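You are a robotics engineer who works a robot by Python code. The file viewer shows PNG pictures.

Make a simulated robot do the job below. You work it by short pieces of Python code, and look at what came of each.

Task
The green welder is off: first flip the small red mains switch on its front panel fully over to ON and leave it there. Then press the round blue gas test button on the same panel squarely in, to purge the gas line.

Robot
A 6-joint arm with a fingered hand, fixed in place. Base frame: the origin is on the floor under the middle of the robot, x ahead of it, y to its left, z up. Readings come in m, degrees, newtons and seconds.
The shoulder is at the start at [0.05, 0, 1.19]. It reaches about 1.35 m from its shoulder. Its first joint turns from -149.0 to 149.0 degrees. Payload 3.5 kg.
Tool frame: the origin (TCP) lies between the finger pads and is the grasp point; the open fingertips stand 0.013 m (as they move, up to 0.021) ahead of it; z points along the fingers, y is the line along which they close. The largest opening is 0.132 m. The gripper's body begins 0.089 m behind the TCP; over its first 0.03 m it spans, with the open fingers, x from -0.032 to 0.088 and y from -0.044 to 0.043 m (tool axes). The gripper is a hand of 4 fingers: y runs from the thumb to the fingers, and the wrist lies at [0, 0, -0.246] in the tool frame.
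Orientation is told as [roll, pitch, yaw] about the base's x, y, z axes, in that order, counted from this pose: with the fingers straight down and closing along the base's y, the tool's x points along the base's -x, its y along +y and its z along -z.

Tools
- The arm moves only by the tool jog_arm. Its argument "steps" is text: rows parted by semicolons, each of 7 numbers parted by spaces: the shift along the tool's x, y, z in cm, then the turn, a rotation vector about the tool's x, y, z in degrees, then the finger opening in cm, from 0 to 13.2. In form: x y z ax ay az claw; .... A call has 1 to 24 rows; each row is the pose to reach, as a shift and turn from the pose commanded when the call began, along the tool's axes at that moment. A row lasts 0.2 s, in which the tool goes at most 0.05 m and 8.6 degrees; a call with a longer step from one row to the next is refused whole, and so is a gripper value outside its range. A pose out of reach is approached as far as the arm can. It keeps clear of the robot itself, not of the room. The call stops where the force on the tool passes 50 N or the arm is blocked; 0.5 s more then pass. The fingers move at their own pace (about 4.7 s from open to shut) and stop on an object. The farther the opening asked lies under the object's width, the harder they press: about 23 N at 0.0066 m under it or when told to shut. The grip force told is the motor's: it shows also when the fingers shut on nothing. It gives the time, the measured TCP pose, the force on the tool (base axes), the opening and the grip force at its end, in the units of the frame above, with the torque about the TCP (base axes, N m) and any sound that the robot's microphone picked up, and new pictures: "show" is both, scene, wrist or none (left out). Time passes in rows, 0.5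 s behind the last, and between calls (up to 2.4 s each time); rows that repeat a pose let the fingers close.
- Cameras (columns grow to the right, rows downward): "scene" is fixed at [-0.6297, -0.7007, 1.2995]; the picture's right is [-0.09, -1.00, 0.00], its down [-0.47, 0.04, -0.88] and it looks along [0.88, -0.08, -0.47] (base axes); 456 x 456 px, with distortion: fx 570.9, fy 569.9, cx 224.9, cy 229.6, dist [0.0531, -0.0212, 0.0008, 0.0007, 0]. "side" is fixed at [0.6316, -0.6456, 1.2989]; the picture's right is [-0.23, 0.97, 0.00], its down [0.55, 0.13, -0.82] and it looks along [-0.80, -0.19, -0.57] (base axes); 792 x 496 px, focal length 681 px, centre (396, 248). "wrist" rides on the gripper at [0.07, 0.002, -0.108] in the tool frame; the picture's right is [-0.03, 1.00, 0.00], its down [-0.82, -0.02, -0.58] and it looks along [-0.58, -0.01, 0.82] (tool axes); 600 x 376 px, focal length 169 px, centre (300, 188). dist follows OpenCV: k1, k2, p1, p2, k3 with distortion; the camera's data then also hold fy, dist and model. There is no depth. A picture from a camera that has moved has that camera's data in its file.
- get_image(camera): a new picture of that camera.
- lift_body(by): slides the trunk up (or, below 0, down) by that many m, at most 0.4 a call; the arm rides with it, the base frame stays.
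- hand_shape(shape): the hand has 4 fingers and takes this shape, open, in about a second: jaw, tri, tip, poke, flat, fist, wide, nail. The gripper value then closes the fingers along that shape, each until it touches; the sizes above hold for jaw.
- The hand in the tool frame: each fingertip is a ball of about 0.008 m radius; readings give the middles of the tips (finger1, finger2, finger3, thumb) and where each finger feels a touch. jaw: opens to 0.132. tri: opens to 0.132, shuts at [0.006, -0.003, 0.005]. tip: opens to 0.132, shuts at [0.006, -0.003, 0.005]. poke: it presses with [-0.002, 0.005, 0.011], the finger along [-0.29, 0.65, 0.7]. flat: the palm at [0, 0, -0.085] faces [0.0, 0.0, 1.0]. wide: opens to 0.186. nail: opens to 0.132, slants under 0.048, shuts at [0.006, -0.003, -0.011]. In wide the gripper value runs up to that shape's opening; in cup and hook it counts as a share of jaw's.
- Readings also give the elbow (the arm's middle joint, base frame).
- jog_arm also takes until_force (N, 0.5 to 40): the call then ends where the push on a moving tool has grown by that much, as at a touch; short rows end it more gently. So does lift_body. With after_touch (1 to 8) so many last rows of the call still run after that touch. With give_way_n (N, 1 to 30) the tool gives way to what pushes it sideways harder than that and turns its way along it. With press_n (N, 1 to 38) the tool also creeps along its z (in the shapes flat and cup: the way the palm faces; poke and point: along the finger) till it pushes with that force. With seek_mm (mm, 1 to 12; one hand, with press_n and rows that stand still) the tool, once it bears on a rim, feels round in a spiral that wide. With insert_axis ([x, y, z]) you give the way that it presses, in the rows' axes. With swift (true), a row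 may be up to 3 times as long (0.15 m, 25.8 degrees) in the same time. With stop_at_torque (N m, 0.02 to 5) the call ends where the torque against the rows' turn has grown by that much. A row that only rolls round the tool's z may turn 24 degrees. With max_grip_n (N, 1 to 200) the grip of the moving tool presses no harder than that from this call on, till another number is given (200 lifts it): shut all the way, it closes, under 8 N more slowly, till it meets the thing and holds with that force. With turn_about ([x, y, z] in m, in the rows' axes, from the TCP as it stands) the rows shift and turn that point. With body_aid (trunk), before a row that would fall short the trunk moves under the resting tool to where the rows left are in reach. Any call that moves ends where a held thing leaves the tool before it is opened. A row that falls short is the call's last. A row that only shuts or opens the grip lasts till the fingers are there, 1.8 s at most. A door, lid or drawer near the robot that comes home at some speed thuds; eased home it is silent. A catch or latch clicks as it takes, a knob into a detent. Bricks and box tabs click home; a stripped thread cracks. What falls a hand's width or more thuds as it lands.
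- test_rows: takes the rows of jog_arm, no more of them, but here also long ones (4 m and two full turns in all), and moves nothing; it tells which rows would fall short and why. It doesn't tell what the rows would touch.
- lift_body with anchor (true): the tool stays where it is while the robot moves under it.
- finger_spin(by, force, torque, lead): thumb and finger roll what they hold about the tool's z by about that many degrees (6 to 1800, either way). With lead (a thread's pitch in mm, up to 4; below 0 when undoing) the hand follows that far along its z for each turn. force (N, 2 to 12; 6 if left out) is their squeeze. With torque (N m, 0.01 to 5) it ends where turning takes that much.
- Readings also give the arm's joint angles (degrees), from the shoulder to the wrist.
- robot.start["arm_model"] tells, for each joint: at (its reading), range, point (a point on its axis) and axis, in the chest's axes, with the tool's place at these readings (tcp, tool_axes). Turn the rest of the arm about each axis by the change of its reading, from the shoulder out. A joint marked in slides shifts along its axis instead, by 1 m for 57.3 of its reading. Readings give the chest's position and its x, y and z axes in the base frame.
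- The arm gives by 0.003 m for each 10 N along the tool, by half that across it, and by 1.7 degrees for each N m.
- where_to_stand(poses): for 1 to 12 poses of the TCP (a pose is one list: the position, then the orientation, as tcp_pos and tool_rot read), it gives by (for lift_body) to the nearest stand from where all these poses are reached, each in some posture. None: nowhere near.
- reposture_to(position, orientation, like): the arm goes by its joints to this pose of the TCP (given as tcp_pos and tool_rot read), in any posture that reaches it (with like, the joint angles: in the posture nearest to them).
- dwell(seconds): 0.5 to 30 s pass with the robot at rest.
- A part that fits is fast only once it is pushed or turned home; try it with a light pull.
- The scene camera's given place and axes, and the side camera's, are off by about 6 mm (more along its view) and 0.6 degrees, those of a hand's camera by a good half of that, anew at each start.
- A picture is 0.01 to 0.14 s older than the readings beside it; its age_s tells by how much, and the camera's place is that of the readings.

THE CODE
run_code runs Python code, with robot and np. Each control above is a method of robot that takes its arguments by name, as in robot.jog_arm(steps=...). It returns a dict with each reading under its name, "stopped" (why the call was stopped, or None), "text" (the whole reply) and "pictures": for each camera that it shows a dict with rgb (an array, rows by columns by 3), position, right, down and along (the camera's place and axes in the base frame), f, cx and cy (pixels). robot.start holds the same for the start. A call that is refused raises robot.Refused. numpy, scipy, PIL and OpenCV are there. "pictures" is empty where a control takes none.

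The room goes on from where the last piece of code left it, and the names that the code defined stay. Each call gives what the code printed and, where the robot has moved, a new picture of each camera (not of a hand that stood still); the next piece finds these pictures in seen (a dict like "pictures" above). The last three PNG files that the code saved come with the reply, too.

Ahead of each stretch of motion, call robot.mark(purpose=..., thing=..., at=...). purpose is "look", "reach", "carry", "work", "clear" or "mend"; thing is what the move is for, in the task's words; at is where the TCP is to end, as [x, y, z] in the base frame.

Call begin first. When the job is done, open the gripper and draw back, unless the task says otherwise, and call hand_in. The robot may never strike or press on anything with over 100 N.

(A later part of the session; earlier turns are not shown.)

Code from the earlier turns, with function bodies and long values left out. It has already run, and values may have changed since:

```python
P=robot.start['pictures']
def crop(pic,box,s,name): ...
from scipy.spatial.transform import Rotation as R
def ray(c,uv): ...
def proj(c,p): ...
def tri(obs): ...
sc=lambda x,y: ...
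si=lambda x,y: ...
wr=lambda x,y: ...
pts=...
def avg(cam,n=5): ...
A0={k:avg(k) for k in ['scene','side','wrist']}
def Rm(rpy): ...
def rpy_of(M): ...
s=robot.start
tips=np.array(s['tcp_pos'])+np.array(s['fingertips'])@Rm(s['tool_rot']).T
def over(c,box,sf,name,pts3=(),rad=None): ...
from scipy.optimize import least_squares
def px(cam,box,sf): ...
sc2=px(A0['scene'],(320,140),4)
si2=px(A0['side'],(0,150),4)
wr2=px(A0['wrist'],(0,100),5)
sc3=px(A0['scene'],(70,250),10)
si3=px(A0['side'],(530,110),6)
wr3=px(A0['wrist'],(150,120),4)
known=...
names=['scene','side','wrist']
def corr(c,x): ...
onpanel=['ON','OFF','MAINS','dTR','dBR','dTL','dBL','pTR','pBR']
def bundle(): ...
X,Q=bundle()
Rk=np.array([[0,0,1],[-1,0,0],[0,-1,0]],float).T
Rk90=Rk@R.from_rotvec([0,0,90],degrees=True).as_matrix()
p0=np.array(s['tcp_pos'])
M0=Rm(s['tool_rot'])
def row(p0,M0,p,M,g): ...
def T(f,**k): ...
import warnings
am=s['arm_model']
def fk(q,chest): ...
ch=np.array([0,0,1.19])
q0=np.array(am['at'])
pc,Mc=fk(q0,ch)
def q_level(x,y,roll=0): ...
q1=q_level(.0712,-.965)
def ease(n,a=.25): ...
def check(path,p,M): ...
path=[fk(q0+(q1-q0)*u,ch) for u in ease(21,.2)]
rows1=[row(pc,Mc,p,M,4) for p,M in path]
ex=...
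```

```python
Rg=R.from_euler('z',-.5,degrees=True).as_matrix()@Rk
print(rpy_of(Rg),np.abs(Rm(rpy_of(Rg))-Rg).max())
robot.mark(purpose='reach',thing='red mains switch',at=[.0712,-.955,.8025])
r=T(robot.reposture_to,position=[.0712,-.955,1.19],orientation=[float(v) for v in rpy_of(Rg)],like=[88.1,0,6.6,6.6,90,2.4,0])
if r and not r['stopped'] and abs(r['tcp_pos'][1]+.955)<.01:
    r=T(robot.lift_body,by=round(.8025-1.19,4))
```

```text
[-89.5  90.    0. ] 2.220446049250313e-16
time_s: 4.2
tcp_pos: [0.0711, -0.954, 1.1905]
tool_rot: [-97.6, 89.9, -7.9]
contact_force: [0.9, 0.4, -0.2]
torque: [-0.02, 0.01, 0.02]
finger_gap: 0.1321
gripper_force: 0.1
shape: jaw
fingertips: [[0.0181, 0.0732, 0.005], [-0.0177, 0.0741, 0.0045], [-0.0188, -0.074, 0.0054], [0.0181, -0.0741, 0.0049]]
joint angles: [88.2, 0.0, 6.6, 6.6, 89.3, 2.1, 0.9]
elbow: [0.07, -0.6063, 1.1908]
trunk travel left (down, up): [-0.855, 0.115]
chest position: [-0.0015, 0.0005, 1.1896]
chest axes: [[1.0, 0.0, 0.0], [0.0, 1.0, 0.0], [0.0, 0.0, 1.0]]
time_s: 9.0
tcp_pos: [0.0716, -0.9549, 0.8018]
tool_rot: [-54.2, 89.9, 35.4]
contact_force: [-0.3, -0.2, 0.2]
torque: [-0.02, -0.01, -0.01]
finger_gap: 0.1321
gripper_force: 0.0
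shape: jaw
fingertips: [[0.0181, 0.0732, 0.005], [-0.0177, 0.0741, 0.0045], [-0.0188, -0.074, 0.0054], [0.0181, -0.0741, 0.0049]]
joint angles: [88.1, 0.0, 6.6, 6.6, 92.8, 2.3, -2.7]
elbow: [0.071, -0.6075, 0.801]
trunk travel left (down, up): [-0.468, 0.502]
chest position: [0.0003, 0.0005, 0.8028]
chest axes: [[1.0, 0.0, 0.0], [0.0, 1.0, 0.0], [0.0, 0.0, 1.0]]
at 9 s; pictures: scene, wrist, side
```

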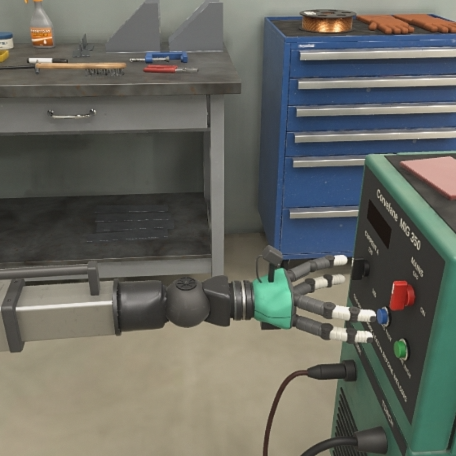

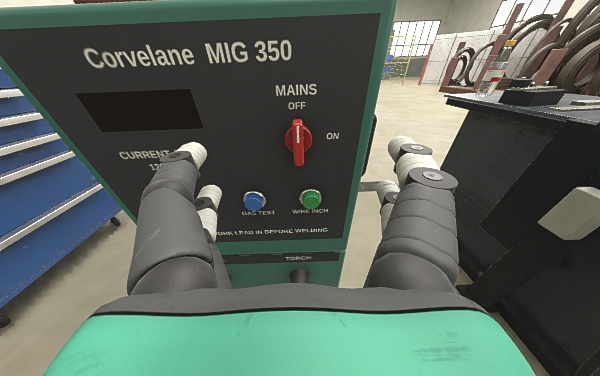

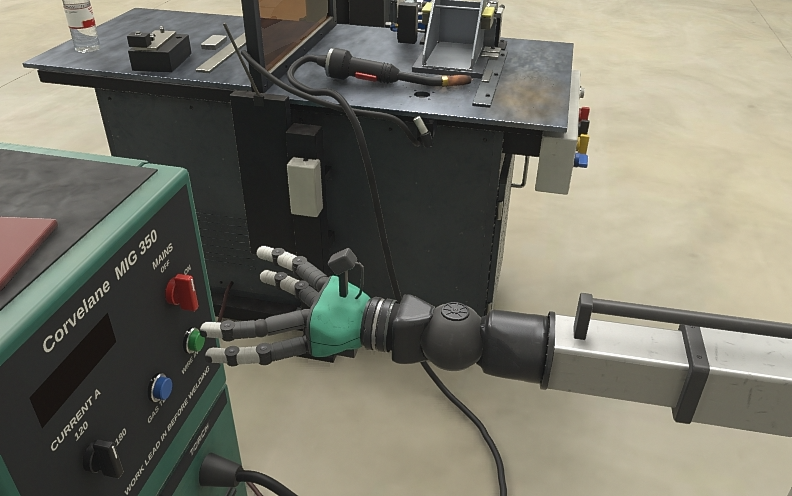

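```python
A1={k:avg(k,4) for k in names}
for k in A1: A1[k]['name']=k
tips1=np.array(r['tcp_pos'])+np.array(r['fingertips'])@Rm(r['tool_rot']).T
print(tips1, A1['wrist']['position'])
over(corr(A1['scene'],X),(320,245,400,355),10,'a.png',tips1,.008)
over(corr(A1['side'],X),(190,235,300,375),8,'b.png',tips1,.008)
over(corr(A1['wrist'],X),(180,75,360,245),6,'c.png',list(Q.values()))
```

```text
[[-0.0017 -0.9594  0.8198]
 [-0.0025 -0.9589  0.784 ]
 [ 0.1456 -0.9608  0.7831]
 [ 0.1456 -0.9603  0.82  ]] [ 0.0699 -0.8473  0.8704]
at 9 s; pictures: a.png, b.png, c.png
```

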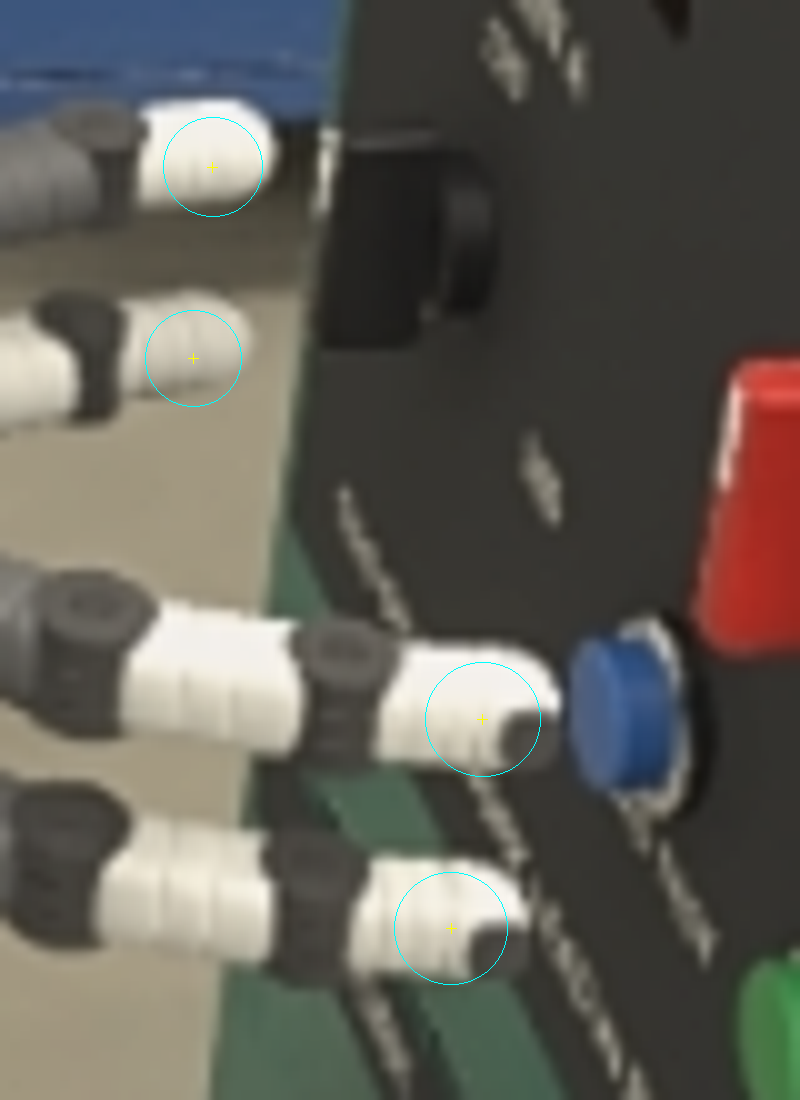

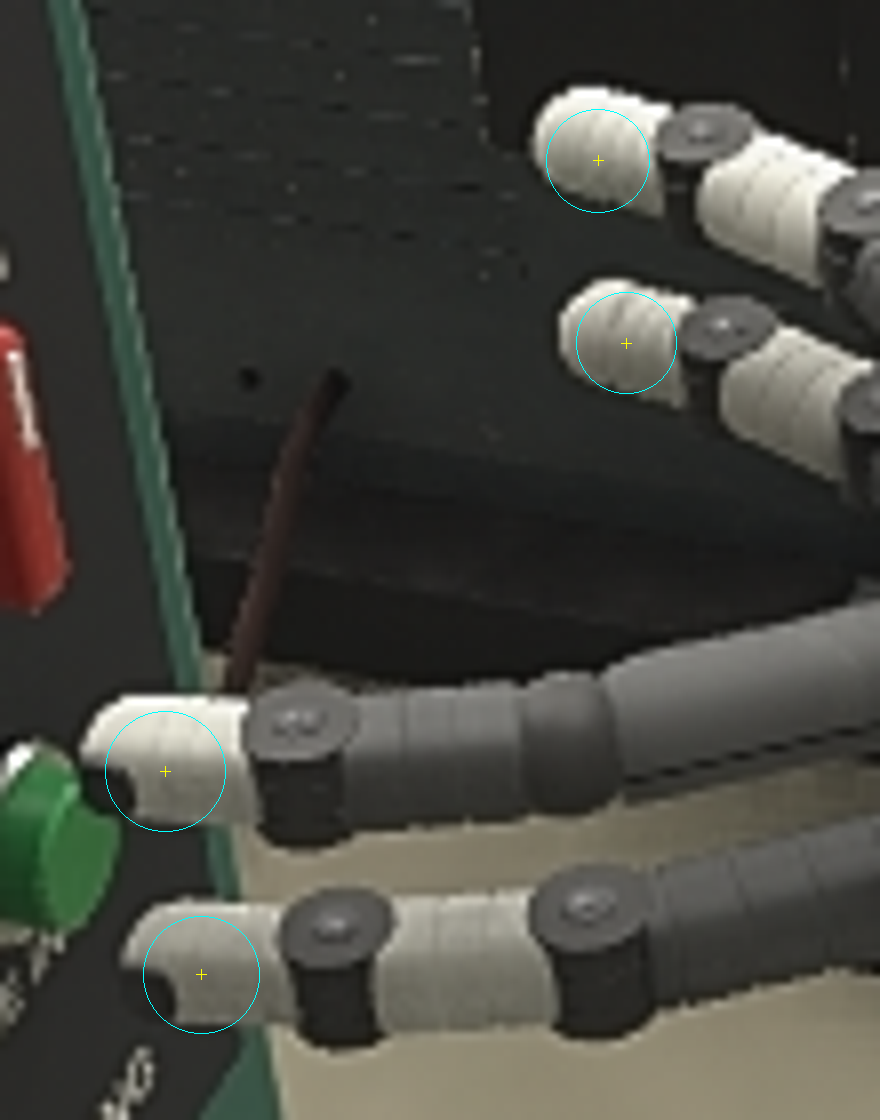

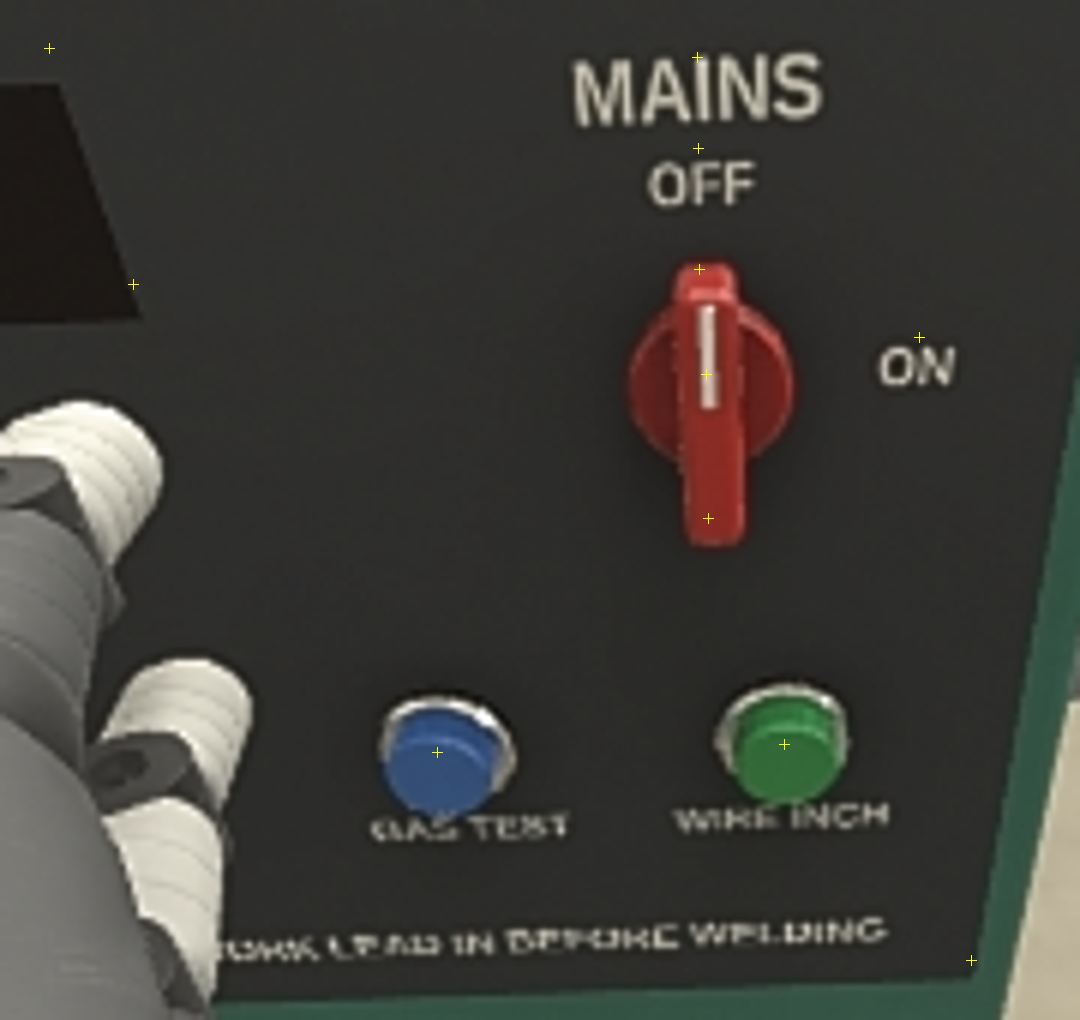

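```python
w4=px(A1['wrist'],(180,75),6); sc4=px(A1['scene'],(320,245),10); si4=px(A1['side'],(190,235),8)
for k,uv in {'blue':(440,777),'green':(786,768),'white_top':(707,307),'white_bot':(710,407),'ON':(917,366),'OFF':(702,184),'MAINS':(698,90),'bar_bot':(715,543),'dTR':(58,84),'dBR':(142,319),'pBR':(975,976)}.items():
    pts[k].append(w4(*uv))
known+=[(tips1[3],sc4(223,151),.7),(tips1[2],sc4(201,342),.7),(tips1[0],sc4(498,708),.7),(tips1[1],sc4(466,920),.7),
(tips1[0],si4(587,143),.7),(tips1[1],si4(612,332),.7),(tips1[3],si4(143,758),.7),(tips1[2],si4(183,961),.7)]
X,Q=bundle()
for p,(c,uv),sg in known: print(c['name'],proj(corr(c,X),p)-uv)
```

```text
cost 22.41093244979932 165
scene [ 0.0077 -0.0044  0.0037] [-0.5569 -0.2422 -0.096 ]
side [ 0.0019 -0.0009 -0.0042] [ 0.0561  0.3917 -0.5166]
wrist [ 0.0013  0.0033 -0.0005] [0.0267 0.3101 0.1876]
plane -1.0493084858709405 0.18540975997175835 0.18199092453434357
blue [ 0.1392 -1.0343  0.7071] [0.0006 0.0007 0.0007]
green [ 0.0549 -1.034   0.707 ] [0.0006 0.0007 0.0007]
white_top [ 0.0702 -1.0182  0.8212] [0.0006 0.0006 0.0006]
white_bot [ 0.0701 -1.0186  0.8037] [0.0006 0.0006 0.0006]
ON [ 0.0279 -1.0495  0.7994] [0.0006 0.0006 0.0006]
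OFF [ 0.0705 -1.0494  0.8345] [0.0006 0.0006 0.0006]
MAINS [ 0.0704 -1.0496  0.8491] [0.0006 0.0006 0.0006]
bar_bot [ 0.0704 -1.0196  0.7758] [0.0006 0.0006 0.0007]
dTR [ 0.1806 -1.0487  0.8532] [0.0006 0.0006 0.0005]
dBR [ 0.1806 -1.0489  0.8138] [0.0006 0.0006 0.0006]
dTL [ 0.3004 -1.0486  0.853 ] [0.0008 0.0008 0.0006]
dBL [ 0.3001 -1.0486  0.8135] [0.0008 0.0008 0.0007]
pTR [-0.0046 -1.0497  0.9035] [0.0007 0.0006 0.0007]
pBR [-0.0048 -1.0492  0.606 ] [0.0007 0.0008 0.0011]
scene [ 0.2513 -0.14  ]
scene [0.297  0.0291]
side [-0.8116 -0.0743]
side [ 0.3811 -0.5079]
wrist [0.1761 3.3801]
wrist [0.6067 2.2551]
wrist [0.5776 3.7765]
wrist [1.8219 1.9385]
scene [-0.0779 -0.304 ]
scene [ 0.2616 -0.2245]
scene [-0.2709 -0.4801]
scene [-0.2105 -0.7742]
side [-0.2     0.5199]
side [ 0.1382 -0.1956]
side [ 0.3057 -0.0539]
side [-0.1786  0.0683]
at 9 s; pictures: none, as the robot has not moved
```

```python
L=.2463; ZW=.8025
cp=np.array([.0712,-.955,ZW]); cM=Rg.copy()
def tilt(M,z,zw): return R.from_euler('x',np.arcsin((zw-z)/L)).as_matrix()@M
def jog(path,**k):
    global cp,cM
    print('max step',check([(p,M) for p,M,g in path],cp,cM))
    r=robot.jog_arm(steps=';'.join(row(cp,cM,p,M,g) for p,M,g in path),**k)
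    print(r['text'])
    if r['stopped']: cp=np.array(r['tcp_pos']); cM=Rm(r['tool_rot'])
    else: cp=np.array(path[-1][0]); cM=path[-1][1]
    return r
G=np.array([.0704,-1.0235,.7992])
Rg2=R.from_euler('z',-.3,degrees=True).as_matrix()@Rk
MG=tilt(Rg2,G[2],ZW); print(MG,G-L*MG[:,2])
from scipy.spatial.transform import Slerp
sl=Slerp([0,1],R.from_matrix([cM,MG]))
path=[(cp+(G-cp)*u,sl(min(u,1)).as_matrix(),2.2) for u in ease(21,.2)]
path+=[(G,MG,0)]*3
robot.mark(purpose='reach',thing='red mains switch',at=G.tolist())
r=jog(path,until_force=15)
```

```text
[[ 0.     -1.     -0.0052]
 [-0.0134  0.0052 -0.9999]
 [ 0.9999  0.0001 -0.0134]] [ 0.0717 -0.7772  0.8025]
max step [np.float64(0.0040800744699115), np.float64(0.04719425196090979)]
time_s: 16.9
tcp_pos: [0.0701, -1.0235, 0.7993]
tool_rot: [-12.4, 89.2, 77.3]
contact_force: [1.1, -1.3, -0.5]
mean force: [0.15, -1.5, 0.24]
torque: [-0.01, 0.04, -0.01]
finger_gap: 0.0084
gripper_force: 23.2
shape: jaw
fingertips: [[0.0182, 0.0104, 0.0053], [-0.0181, 0.0106, 0.0037], [-0.0178, -0.0102, 0.0038], [0.0181, -0.01, 0.0051]]
touch: [[0.0181, 0.0057, 0.0043], [-0.0181, 0.0065, 0.0042], [-0.018, -0.0048, 0.0041], [0.0181, -0.005, 0.0038]]
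joint angles: [88.4, 0.0, 8.5, 8.5, 107.3, 2.2, -17.2]
elbow: [0.0688, -0.6793, 0.7992]
joints allow a turn about the tool's z of: [210.0, -150.0]
trunk travel left (down, up): [-0.468, 0.502]
chest position: [0.0003, 0.0004, 0.8025]
chest axes: [[1.0, 0.0, 0.0], [0.0, 1.0, 0.0002], [0.0, -0.0002, 1.0]]
at 17 s; pictures: scene, wrist, side
```

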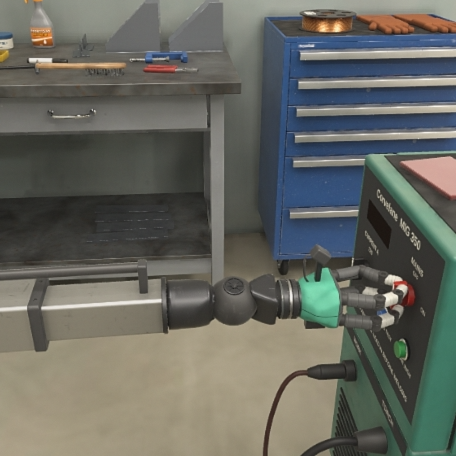

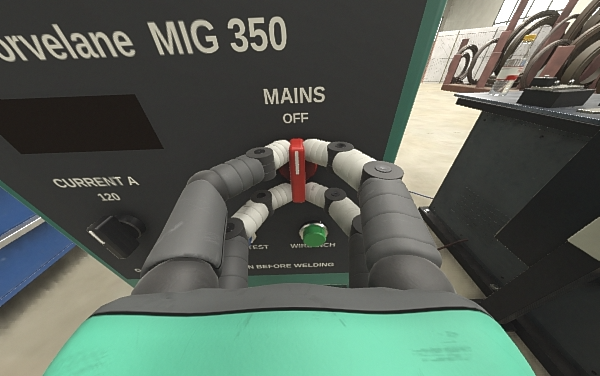

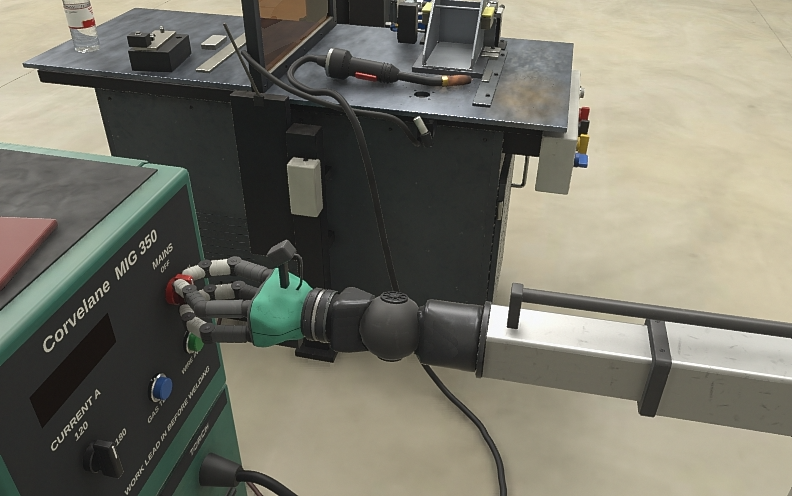

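```python
Rz=lambda a:R.from_rotvec([0,0,a],degrees=True).as_matrix()
path=[(G,MG@Rz(91*u),0) for u in ease(16,.25)]
t=T(robot.test_rows,steps=';'.join(row(cp,cM,p,M,g) for p,M,g in path))
if 'would fall short: row' not in t['text']:
    robot.mark(purpose='work',thing='red mains switch',at=G.tolist())
    r=jog(path,stop_at_torque=0.8)
```

```text
every row is in reach
fingertips at the last pose, as now bent (base frame): [[0.053, -1.028, 0.788], [0.089, -1.027, 0.789], [0.088, -1.028, 0.81], [0.052, -1.028, 0.809]]
max step [0, np.float64(7.583333333333343)]
time_s: 20.3
tcp_pos: [0.0702, -1.0235, 0.7996]
tool_rot: [-89.3, -0.8, 0.0]
contact_force: [0.2, 0.4, 2.5]
torque: [-0.03, 0.19, 0.05]
finger_gap: 0.0085
gripper_force: 22.6
shape: jaw
fingertips: [[0.0179, 0.0099, 0.0046], [-0.0182, 0.0094, 0.0041], [-0.0178, -0.0102, 0.0038], [0.0181, -0.01, 0.0051]]
touch: [[0.0176, 0.0051, 0.0038], [-0.0188, 0.0062, 0.0035], [-0.0183, -0.0049, 0.0044], [0.0179, -0.0057, 0.0042]]
joint angles: [88.5, 0.0, 8.5, 8.5, 115.3, 1.6, 65.4]
elbow: [0.0682, -0.6772, 0.8016]
joints allow a turn about the tool's z of: [120.0, -250.0]
trunk travel left (down, up): [-0.468, 0.502]
chest position: [0.0003, 0.0006, 0.8027]
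chest axes: [[1.0, 0.0, 0.0], [0.0, 1.0, -0.0001], [0.0, 0.0001, 1.0]]
heard: click
at 20 s; pictures: scene, wrist, side
```

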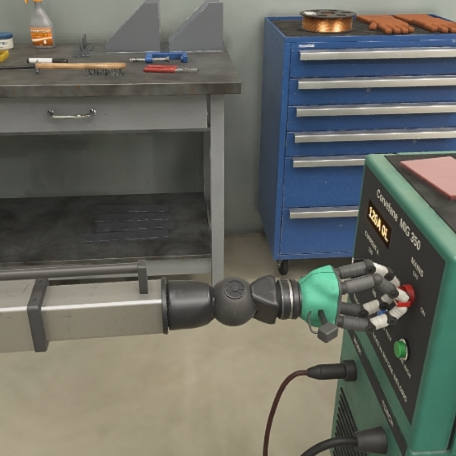

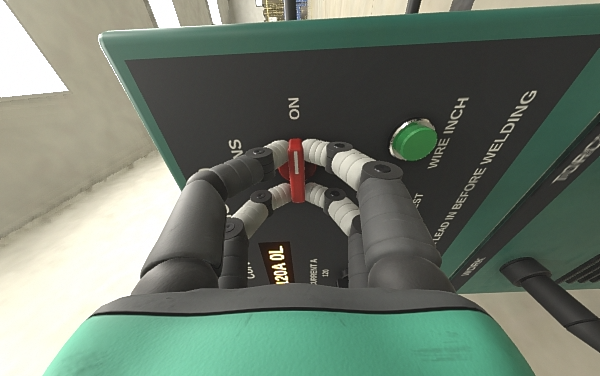

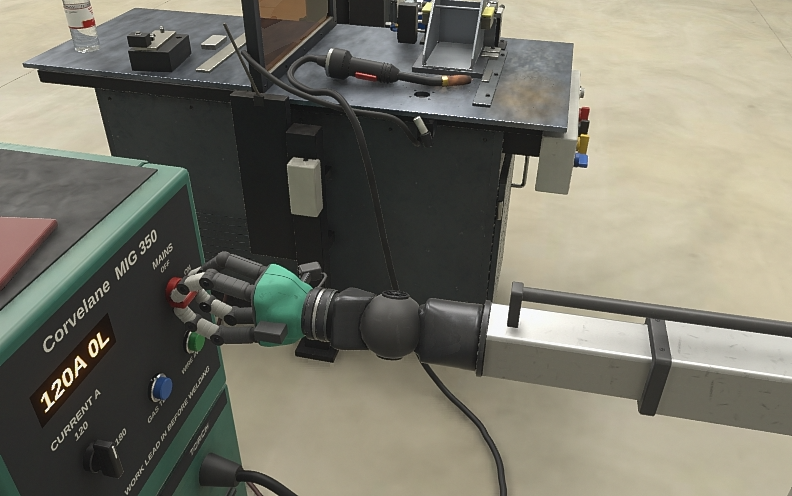

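```python
M1=cM.copy()
S=np.array([.1392,-.982,ZW])
sl=Slerp([0,1],R.from_matrix([M1,Rk90]))
path=[(G,M1,3.2)]*3
c1=G+[0,.045,0]; c2=np.array([.085,-.982,.801])
for u in ease(11,.3):
    p=(1-u)**3*G+3*(1-u)**2*u*c1+3*(1-u)*u*u*c2+u**3*S
    w=(p[2]-G[2])/(ZW-G[2])
    path.append((p,sl(np.clip(w,0,1)).as_matrix(),3.2))
t=T(robot.test_rows,steps=';'.join(row(cp,cM,p,M,g) for p,M,g in path))
if 'would fall short: row' not in t['text']:
    robot.mark(purpose='clear',thing='red mains switch',at=S.tolist())
    r=jog(path)
    if not r['stopped']:
        robot.mark(purpose='reach',thing='blue gas test button',at=[.1392,-.982,.7073])
        r=T(robot.hand_shape,shape='poke')
```

```text
every row is in reach
fingertips at the last pose, as now bent (base frame): [[0.121, -0.986, 0.793], [0.157, -0.986, 0.793], [0.157, -0.986, 0.813], [0.121, -0.986, 0.813]]
max step [np.float64(0.014227467150651115), np.float64(0.23140096979300964)]
time_s: 24.2
tcp_pos: [0.1386, -0.9818, 0.8012]
tool_rot: [-90.1, -0.2, 0.0]
contact_force: [0.6, -0.1, -0.4]
torque: [0.04, -0.01, 0.0]
finger_gap: 0.0303
gripper_force: 0.1
shape: jaw
fingertips: [[0.0181, 0.0239, 0.0048], [-0.0183, 0.0246, 0.0062], [-0.0177, -0.0234, 0.005], [0.0183, -0.0234, 0.0062]]
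joint angles: [83.0, 0.0, 7.5, 7.5, 89.2, 7.1, 90.8]
elbow: [0.1278, -0.639, 0.8017]
joints allow a turn about the tool's z of: [80.0, -260.0]
trunk travel left (down, up): [-0.468, 0.502]
chest position: [-0.0007, -0.0004, 0.8022]
chest axes: [[1.0, 0.0, 0.0], [0.0, 1.0, 0.0], [0.0, 0.0, 1.0]]
time_s: 25.8
tcp_pos: [0.1385, -0.9818, 0.8012]
tool_rot: [-90.1, -0.2, 0.0]
contact_force: [0.7, 0.5, 0.6]
torque: [-0.02, 0.01, -0.04]
finger_gap: 0.0
gripper_force: 0.0
shape: poke
fingertips: [[0.0174, 0.0109, -0.0292], [-0.018, 0.0096, -0.0305], [-0.018, -0.0103, -0.0313], [0.0004, -0.0009, 0.0044]]
joint angles: [83.1, 0.0, 7.5, 7.5, 89.3, 7.0, 90.8]
elbow: [0.1252, -0.6338, 0.8005]
trunk travel left (down, up): [-0.468, 0.502]
chest position: [-0.0007, -0.0004, 0.8022]
chest axes: [[1.0, 0.0, 0.0], [0.0, 1.0, 0.0], [0.0, 0.0, 1.0]]
at 26 s; pictures: scene, wrist, side
```

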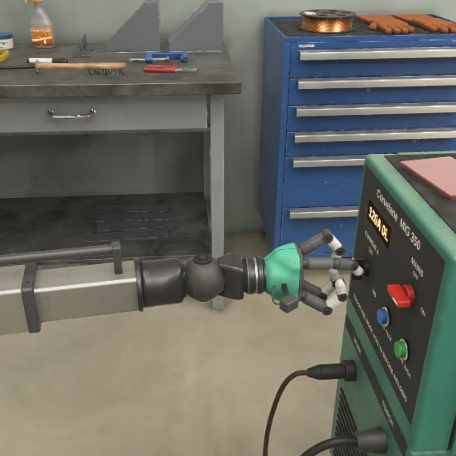

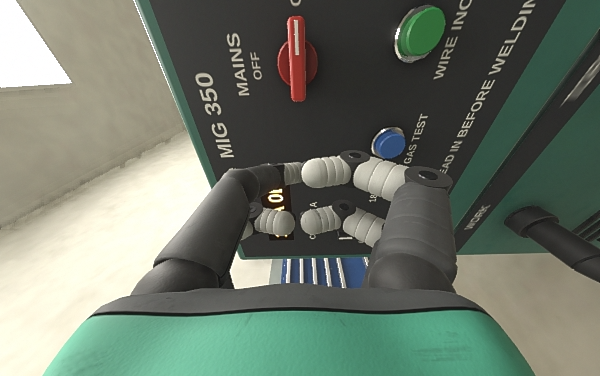

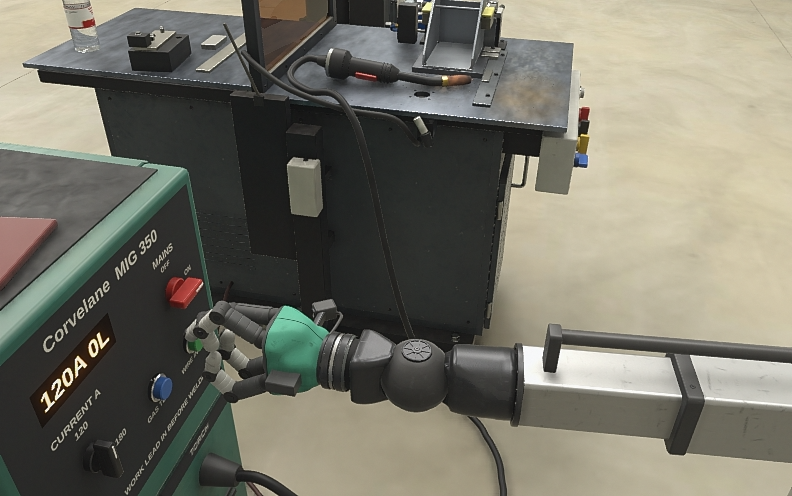

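```python
A2=dict(seen['wrist']); A2['name']='wrist'
r=T(robot.lift_body,by=-.0955); ZW-=.0955; cp=cp+[0,0,-.0955]
A3={k:avg(k,4) for k in names}
for k in A3: A3[k]['name']=k
tp=np.array(r['tcp_pos'])+np.array(r['fingertips'][3])@Rm(r['tool_rot']).T; print(tp)
over(corr(A2,X),(260,0,460,180),5,'a.png',[Q['blue'],Q['green']])
over(corr(A3['wrist'],X),(240,100,360,210),8,'b.png',[Q['blue'],tp],.008)
over(corr(A3['side'],X),(130,320,260,440),7,'c.png',[Q['blue'],tp],.008)
```

```text
time_s: 27.2
tcp_pos: [0.1398, -0.9824, 0.7066]
tool_rot: [-90.1, -0.2, 0.0]
contact_force: [-0.2, -0.3, 1.2]
torque: [-0.03, 0.02, -0.01]
finger_gap: 0.0
gripper_force: 0.2
shape: poke
fingertips: [[0.0177, 0.0111, -0.0326], [-0.0179, 0.0109, -0.0338], [-0.0178, -0.011, -0.0329], [-0.0004, -0.0004, 0.0048]]
joint angles: [83.1, 0.0, 7.5, 7.5, 89.4, 7.0, 90.7]
elbow: [0.1269, -0.6359, 0.7077]
trunk travel left (down, up): [-0.372, 0.598]
chest position: [-0.0004, -0.0004, 0.7073]
chest axes: [[1.0, 0.0, 0.0], [0.0, 1.0, 0.0], [0.0, 0.0, 1.0]]
[ 0.1402 -0.9872  0.707 ]
at 27 s; pictures: scene, wrist, side, a.png, b.png, c.png
```

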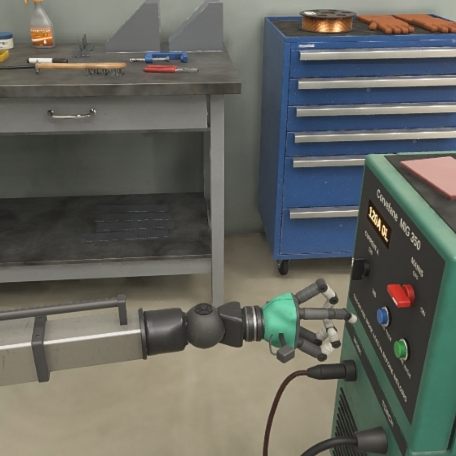

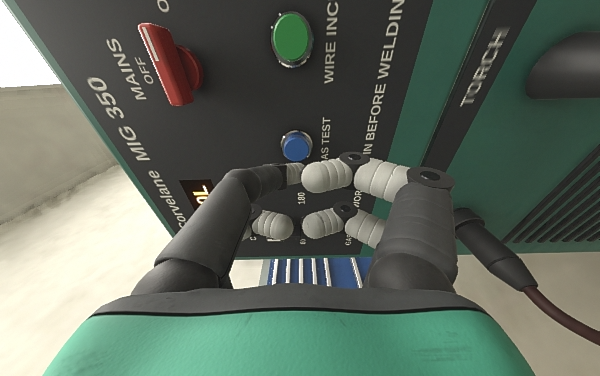

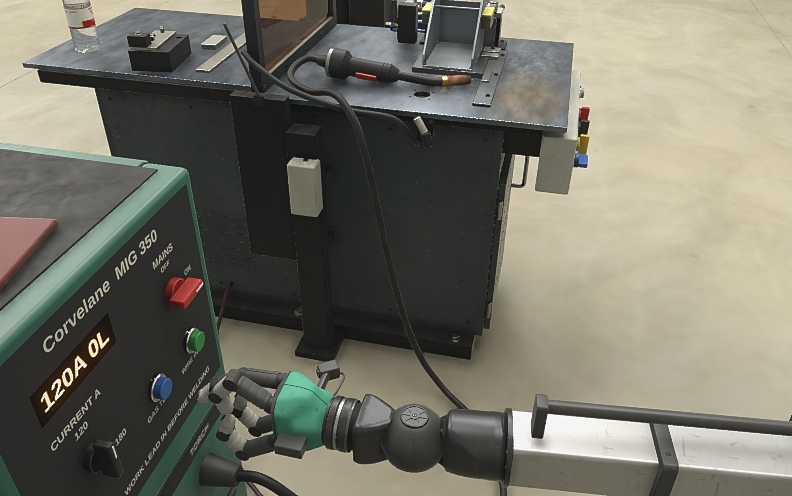

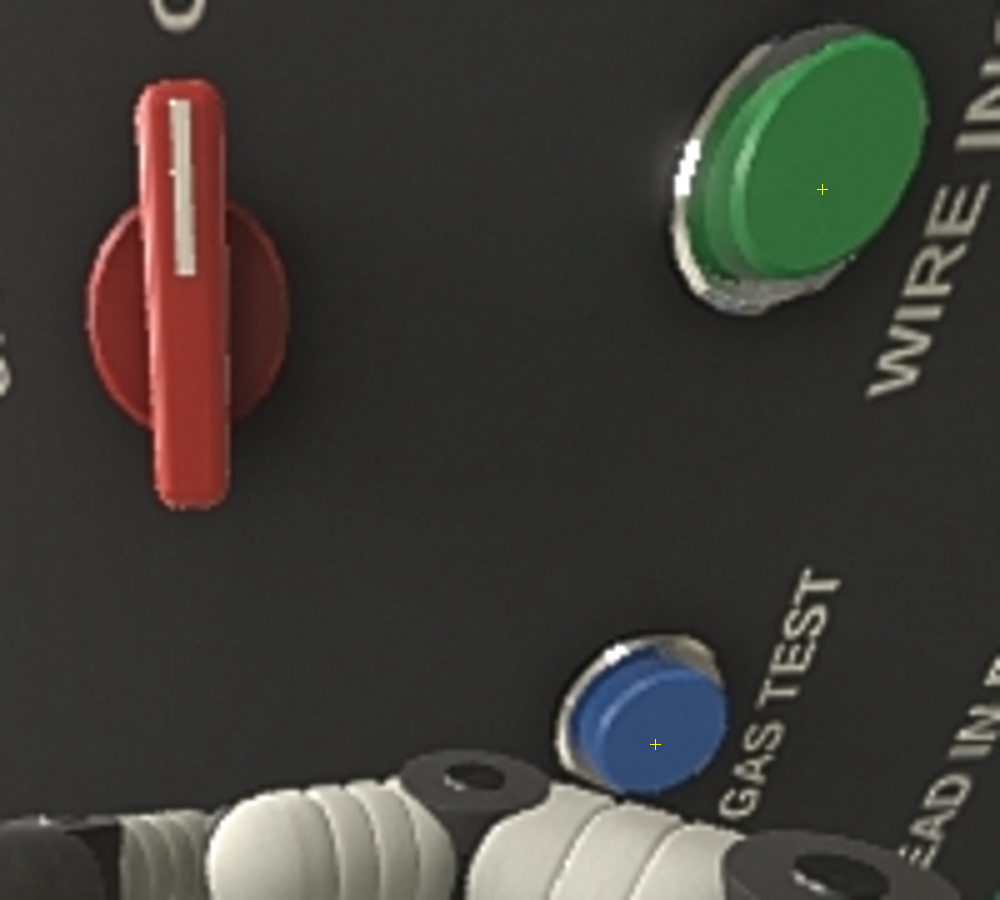

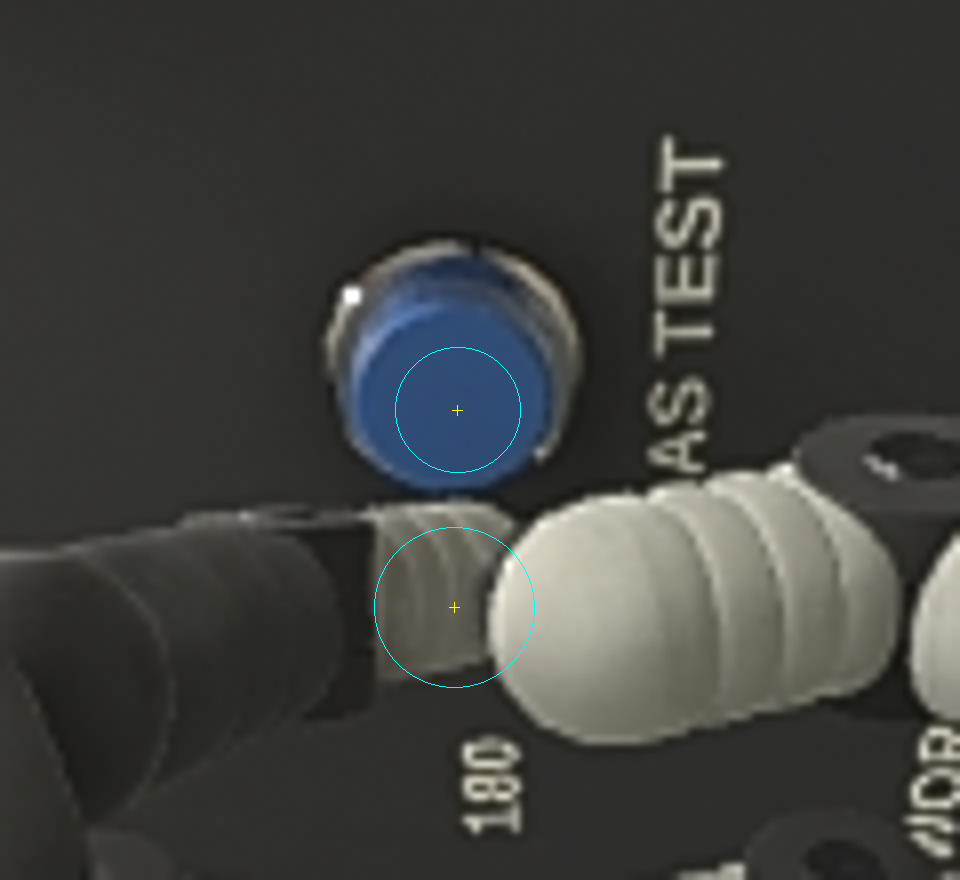

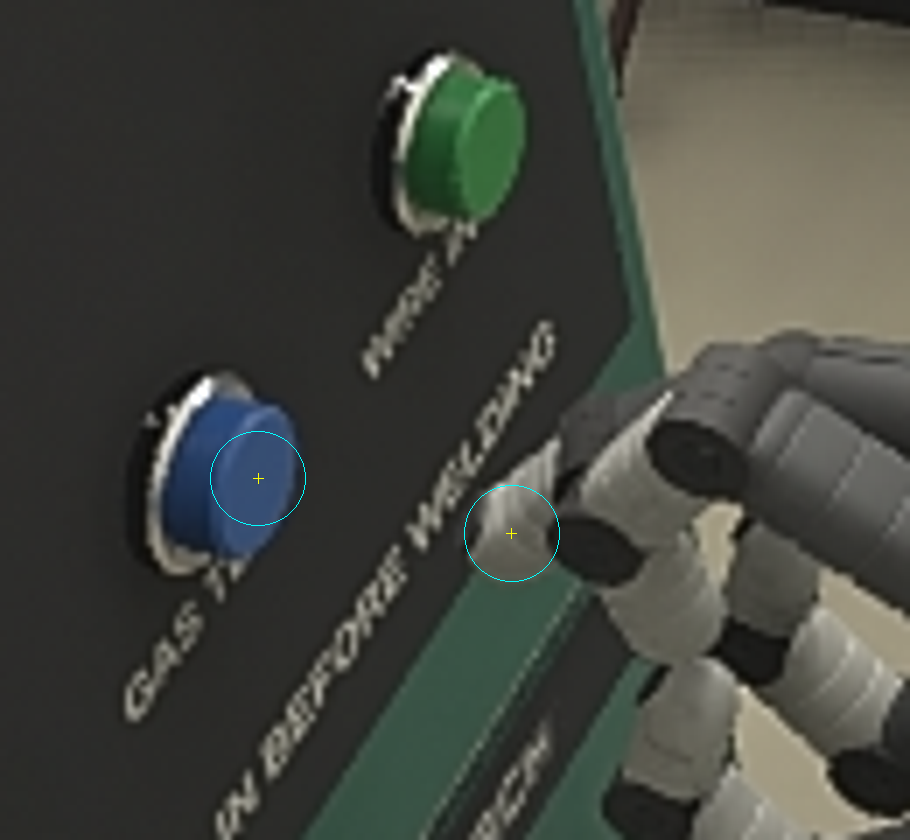

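```python
ys=[-.985,-.990,-.995,-1.0,-1.005,-1.010,-1.014,-1.0175,-1.020]+list(np.arange(-1.0215,-1.0341,-.00125))
path=[(np.array([.1390,y,cp[2]]),cM,13.2) for y in ys]
robot.mark(purpose='work',thing='blue gas test button',at=[.139,-1.027,float(cp[2])])
Mp=cM.copy(); zp=cp[2]
r=jog(path,until_force=11)
A4={k:avg(k,2) for k in names}
for k in A4: A4[k]['name']=k
crop(A4['side'],(20,300,260,440),4,'a.png')
crop(A4['scene'],(350,290,410,345),14,'b.png')
crop(A4['wrist'],(240,120,360,220),8,'c.png')
```

```text
max step [np.float64(0.0050000000000001155), 0]
time_s: 31.1
tcp_pos: [0.1396, -1.0223, 0.7084]
tool_rot: [-90.0, -0.2, 0.0]
contact_force: [0.4, 3.3, 0.4]
torque: [0.02, 0.0, -0.01]
finger_gap: 0.0
gripper_force: 0.1
shape: poke
fingertips: [[0.0177, 0.0111, -0.0326], [-0.0179, 0.0109, -0.0338], [-0.0178, -0.011, -0.0329], [-0.0004, -0.0004, 0.0048]]
touch: [-, -, -, [0.001, -0.0005, 0.0154]]
joint angles: [83.4, 0.0, 8.6, 8.6, 89.9, 6.7, 90.2]
elbow: [0.127, -0.6742, 0.7092]
joints allow a turn about the tool's z of: [80.0, -260.0]
trunk travel left (down, up): [-0.373, 0.597]
chest position: [-0.0004, -0.0009, 0.7076]
chest axes: [[1.0, 0.0, 0.0], [0.0, 1.0, -0.0002], [0.0, 0.0002, 1.0]]
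heard: click
stopped in row 17: the force on the tool changed by as much as was asked; the commanded pose now lies on the row's line, as far along as the tool got
at 31 s; pictures: scene, wrist, side, a.png, b.png, c.png
```

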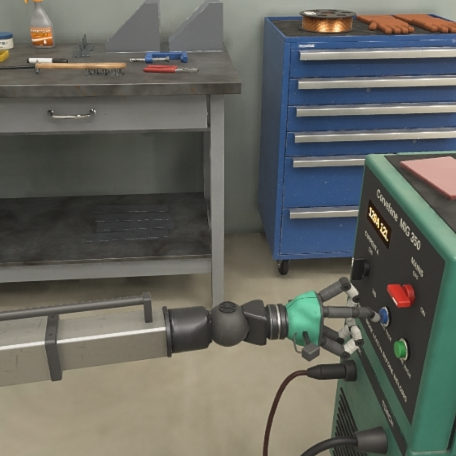

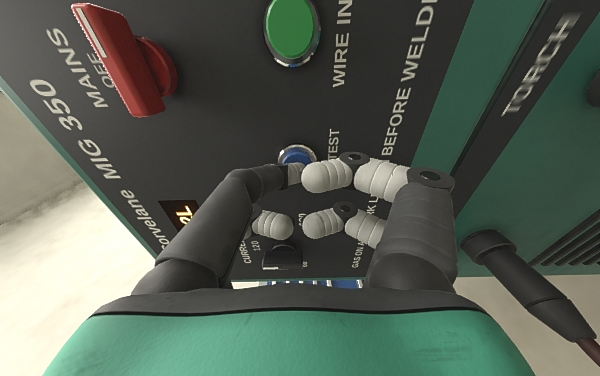

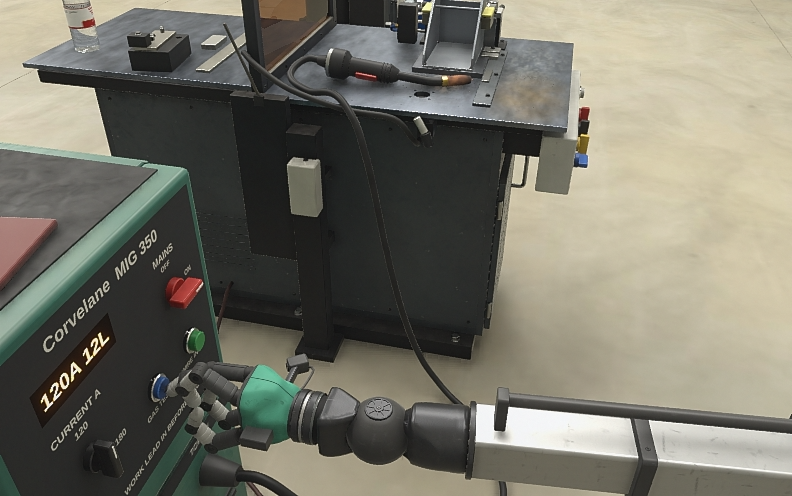

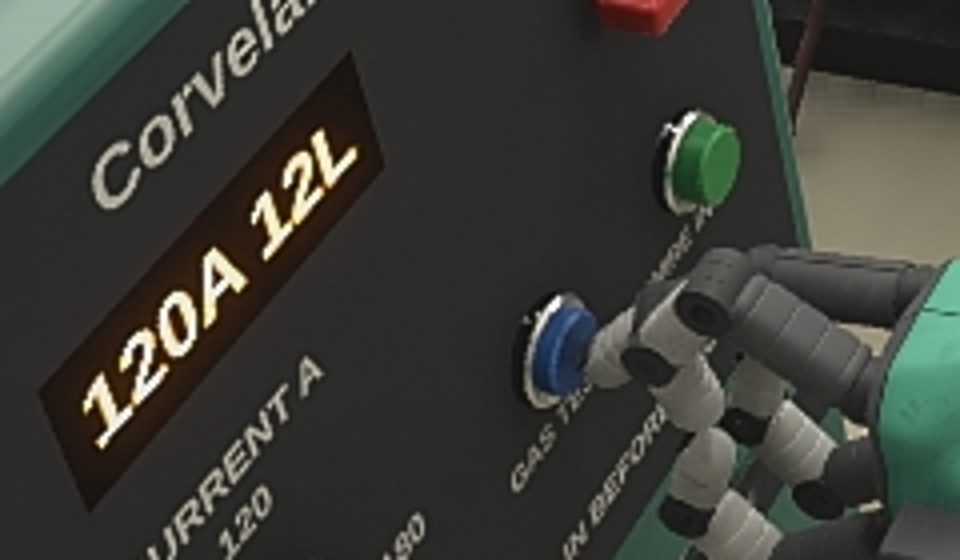

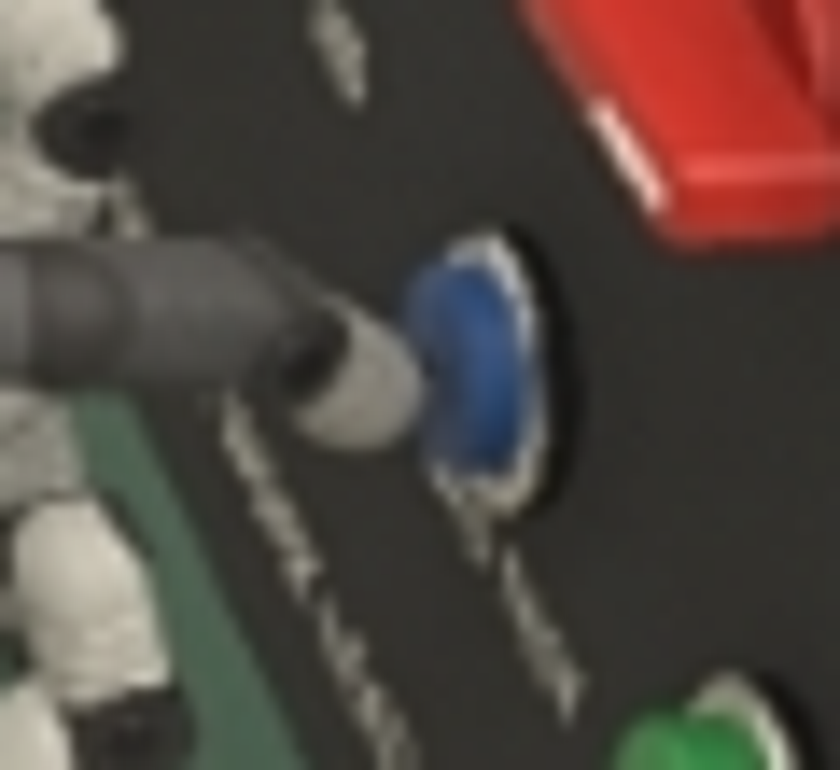

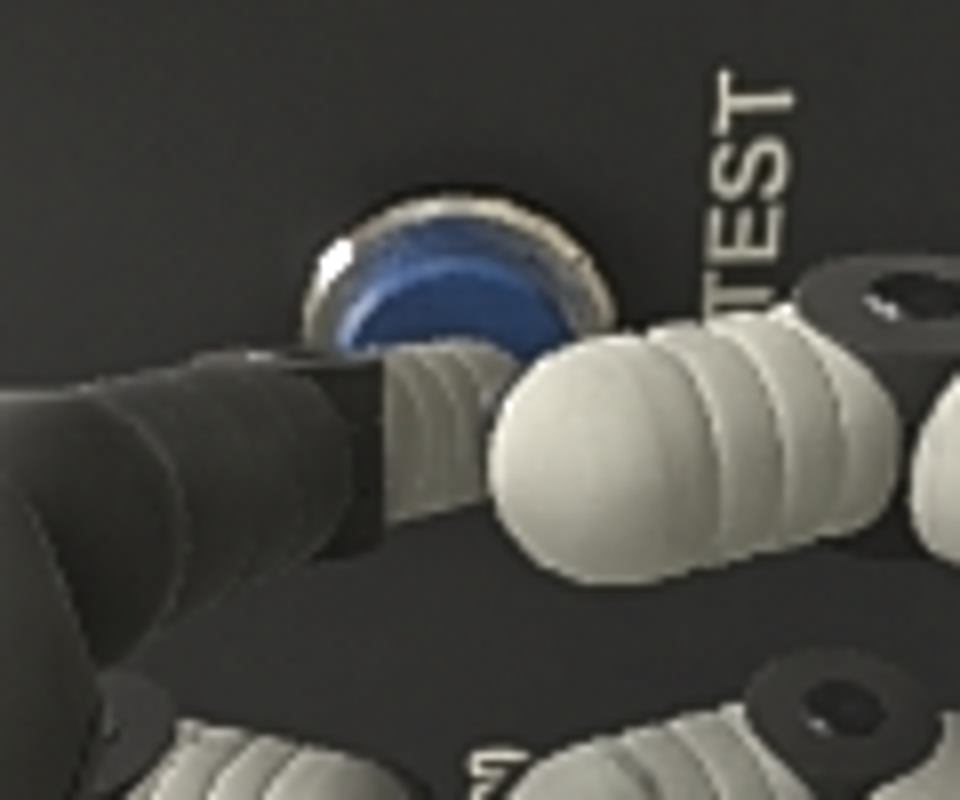

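```python
E=cp+np.array([0,.16,0])
cM=Mp.copy()
path=[(cp+(E-cp)*u,cM,13.2) for u in ease(9,.35)]
robot.mark(purpose='clear',thing='blue gas test button',at=E.tolist())
r=jog(path)
if not r['stopped']: r=T(robot.hand_shape,shape='jaw')
A5={k:avg(k,2) for k in names}
crop(A5['side'],(0,220,260,496),4,'a.png')
crop(A5['scene'],(340,190,456,380),6,'b.png')
```

```text
max step [np.float64(0.02731707317073173), 0]
time_s: 33.1
tcp_pos: [0.1387, -0.863, 0.7079]
tool_rot: [-90.0, -0.2, 0.0]
contact_force: [0.1, 0.7, 0.1]
torque: [-0.03, -0.01, 0.04]
finger_gap: 0.0
gripper_force: 0.0
shape: poke
fingertips: [[0.0177, 0.0111, -0.0326], [-0.0179, 0.0109, -0.0338], [-0.0178, -0.011, -0.0329], [-0.0004, -0.0004, 0.0048]]
joint angles: [81.8, 0.0, 4.1, 4.1, 89.7, 8.3, 90.4]
elbow: [0.1237, -0.5175, 0.7082]
joints allow a turn about the tool's z of: [80.0, -260.0]
trunk travel left (down, up): [-0.373, 0.597]
chest position: [-0.0004, -0.001, 0.7077]
chest axes: [[1.0, 0.0, 0.0], [0.0, 1.0, 0.0], [0.0, 0.0, 1.0]]
time_s: 34.0
tcp_pos: [0.1387, -0.8634, 0.7078]
tool_rot: [-90.0, -0.2, 0.0]
contact_force: [0.0, -0.1, -0.2]
torque: [-0.02, 0.01, -0.01]
finger_gap: 0.1317
gripper_force: 0.1
shape: jaw
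fingertips: [[0.018, 0.0726, 0.006], [-0.0186, 0.0716, 0.0057], [-0.0182, -0.0713, 0.0058], [0.0172, -0.0728, 0.0058]]
joint angles: [81.8, 0.0, 4.1, 4.1, 89.7, 8.3, 90.4]
elbow: [0.1237, -0.5175, 0.7082]
trunk travel left (down, up): [-0.373, 0.597]
chest position: [-0.0004, -0.001, 0.7077]
chest axes: [[1.0, 0.0, 0.0], [0.0, 1.0, 0.0], [0.0, 0.0, 1.0]]
at 34 s; pictures: scene, wrist, side, a.png, b.png
```

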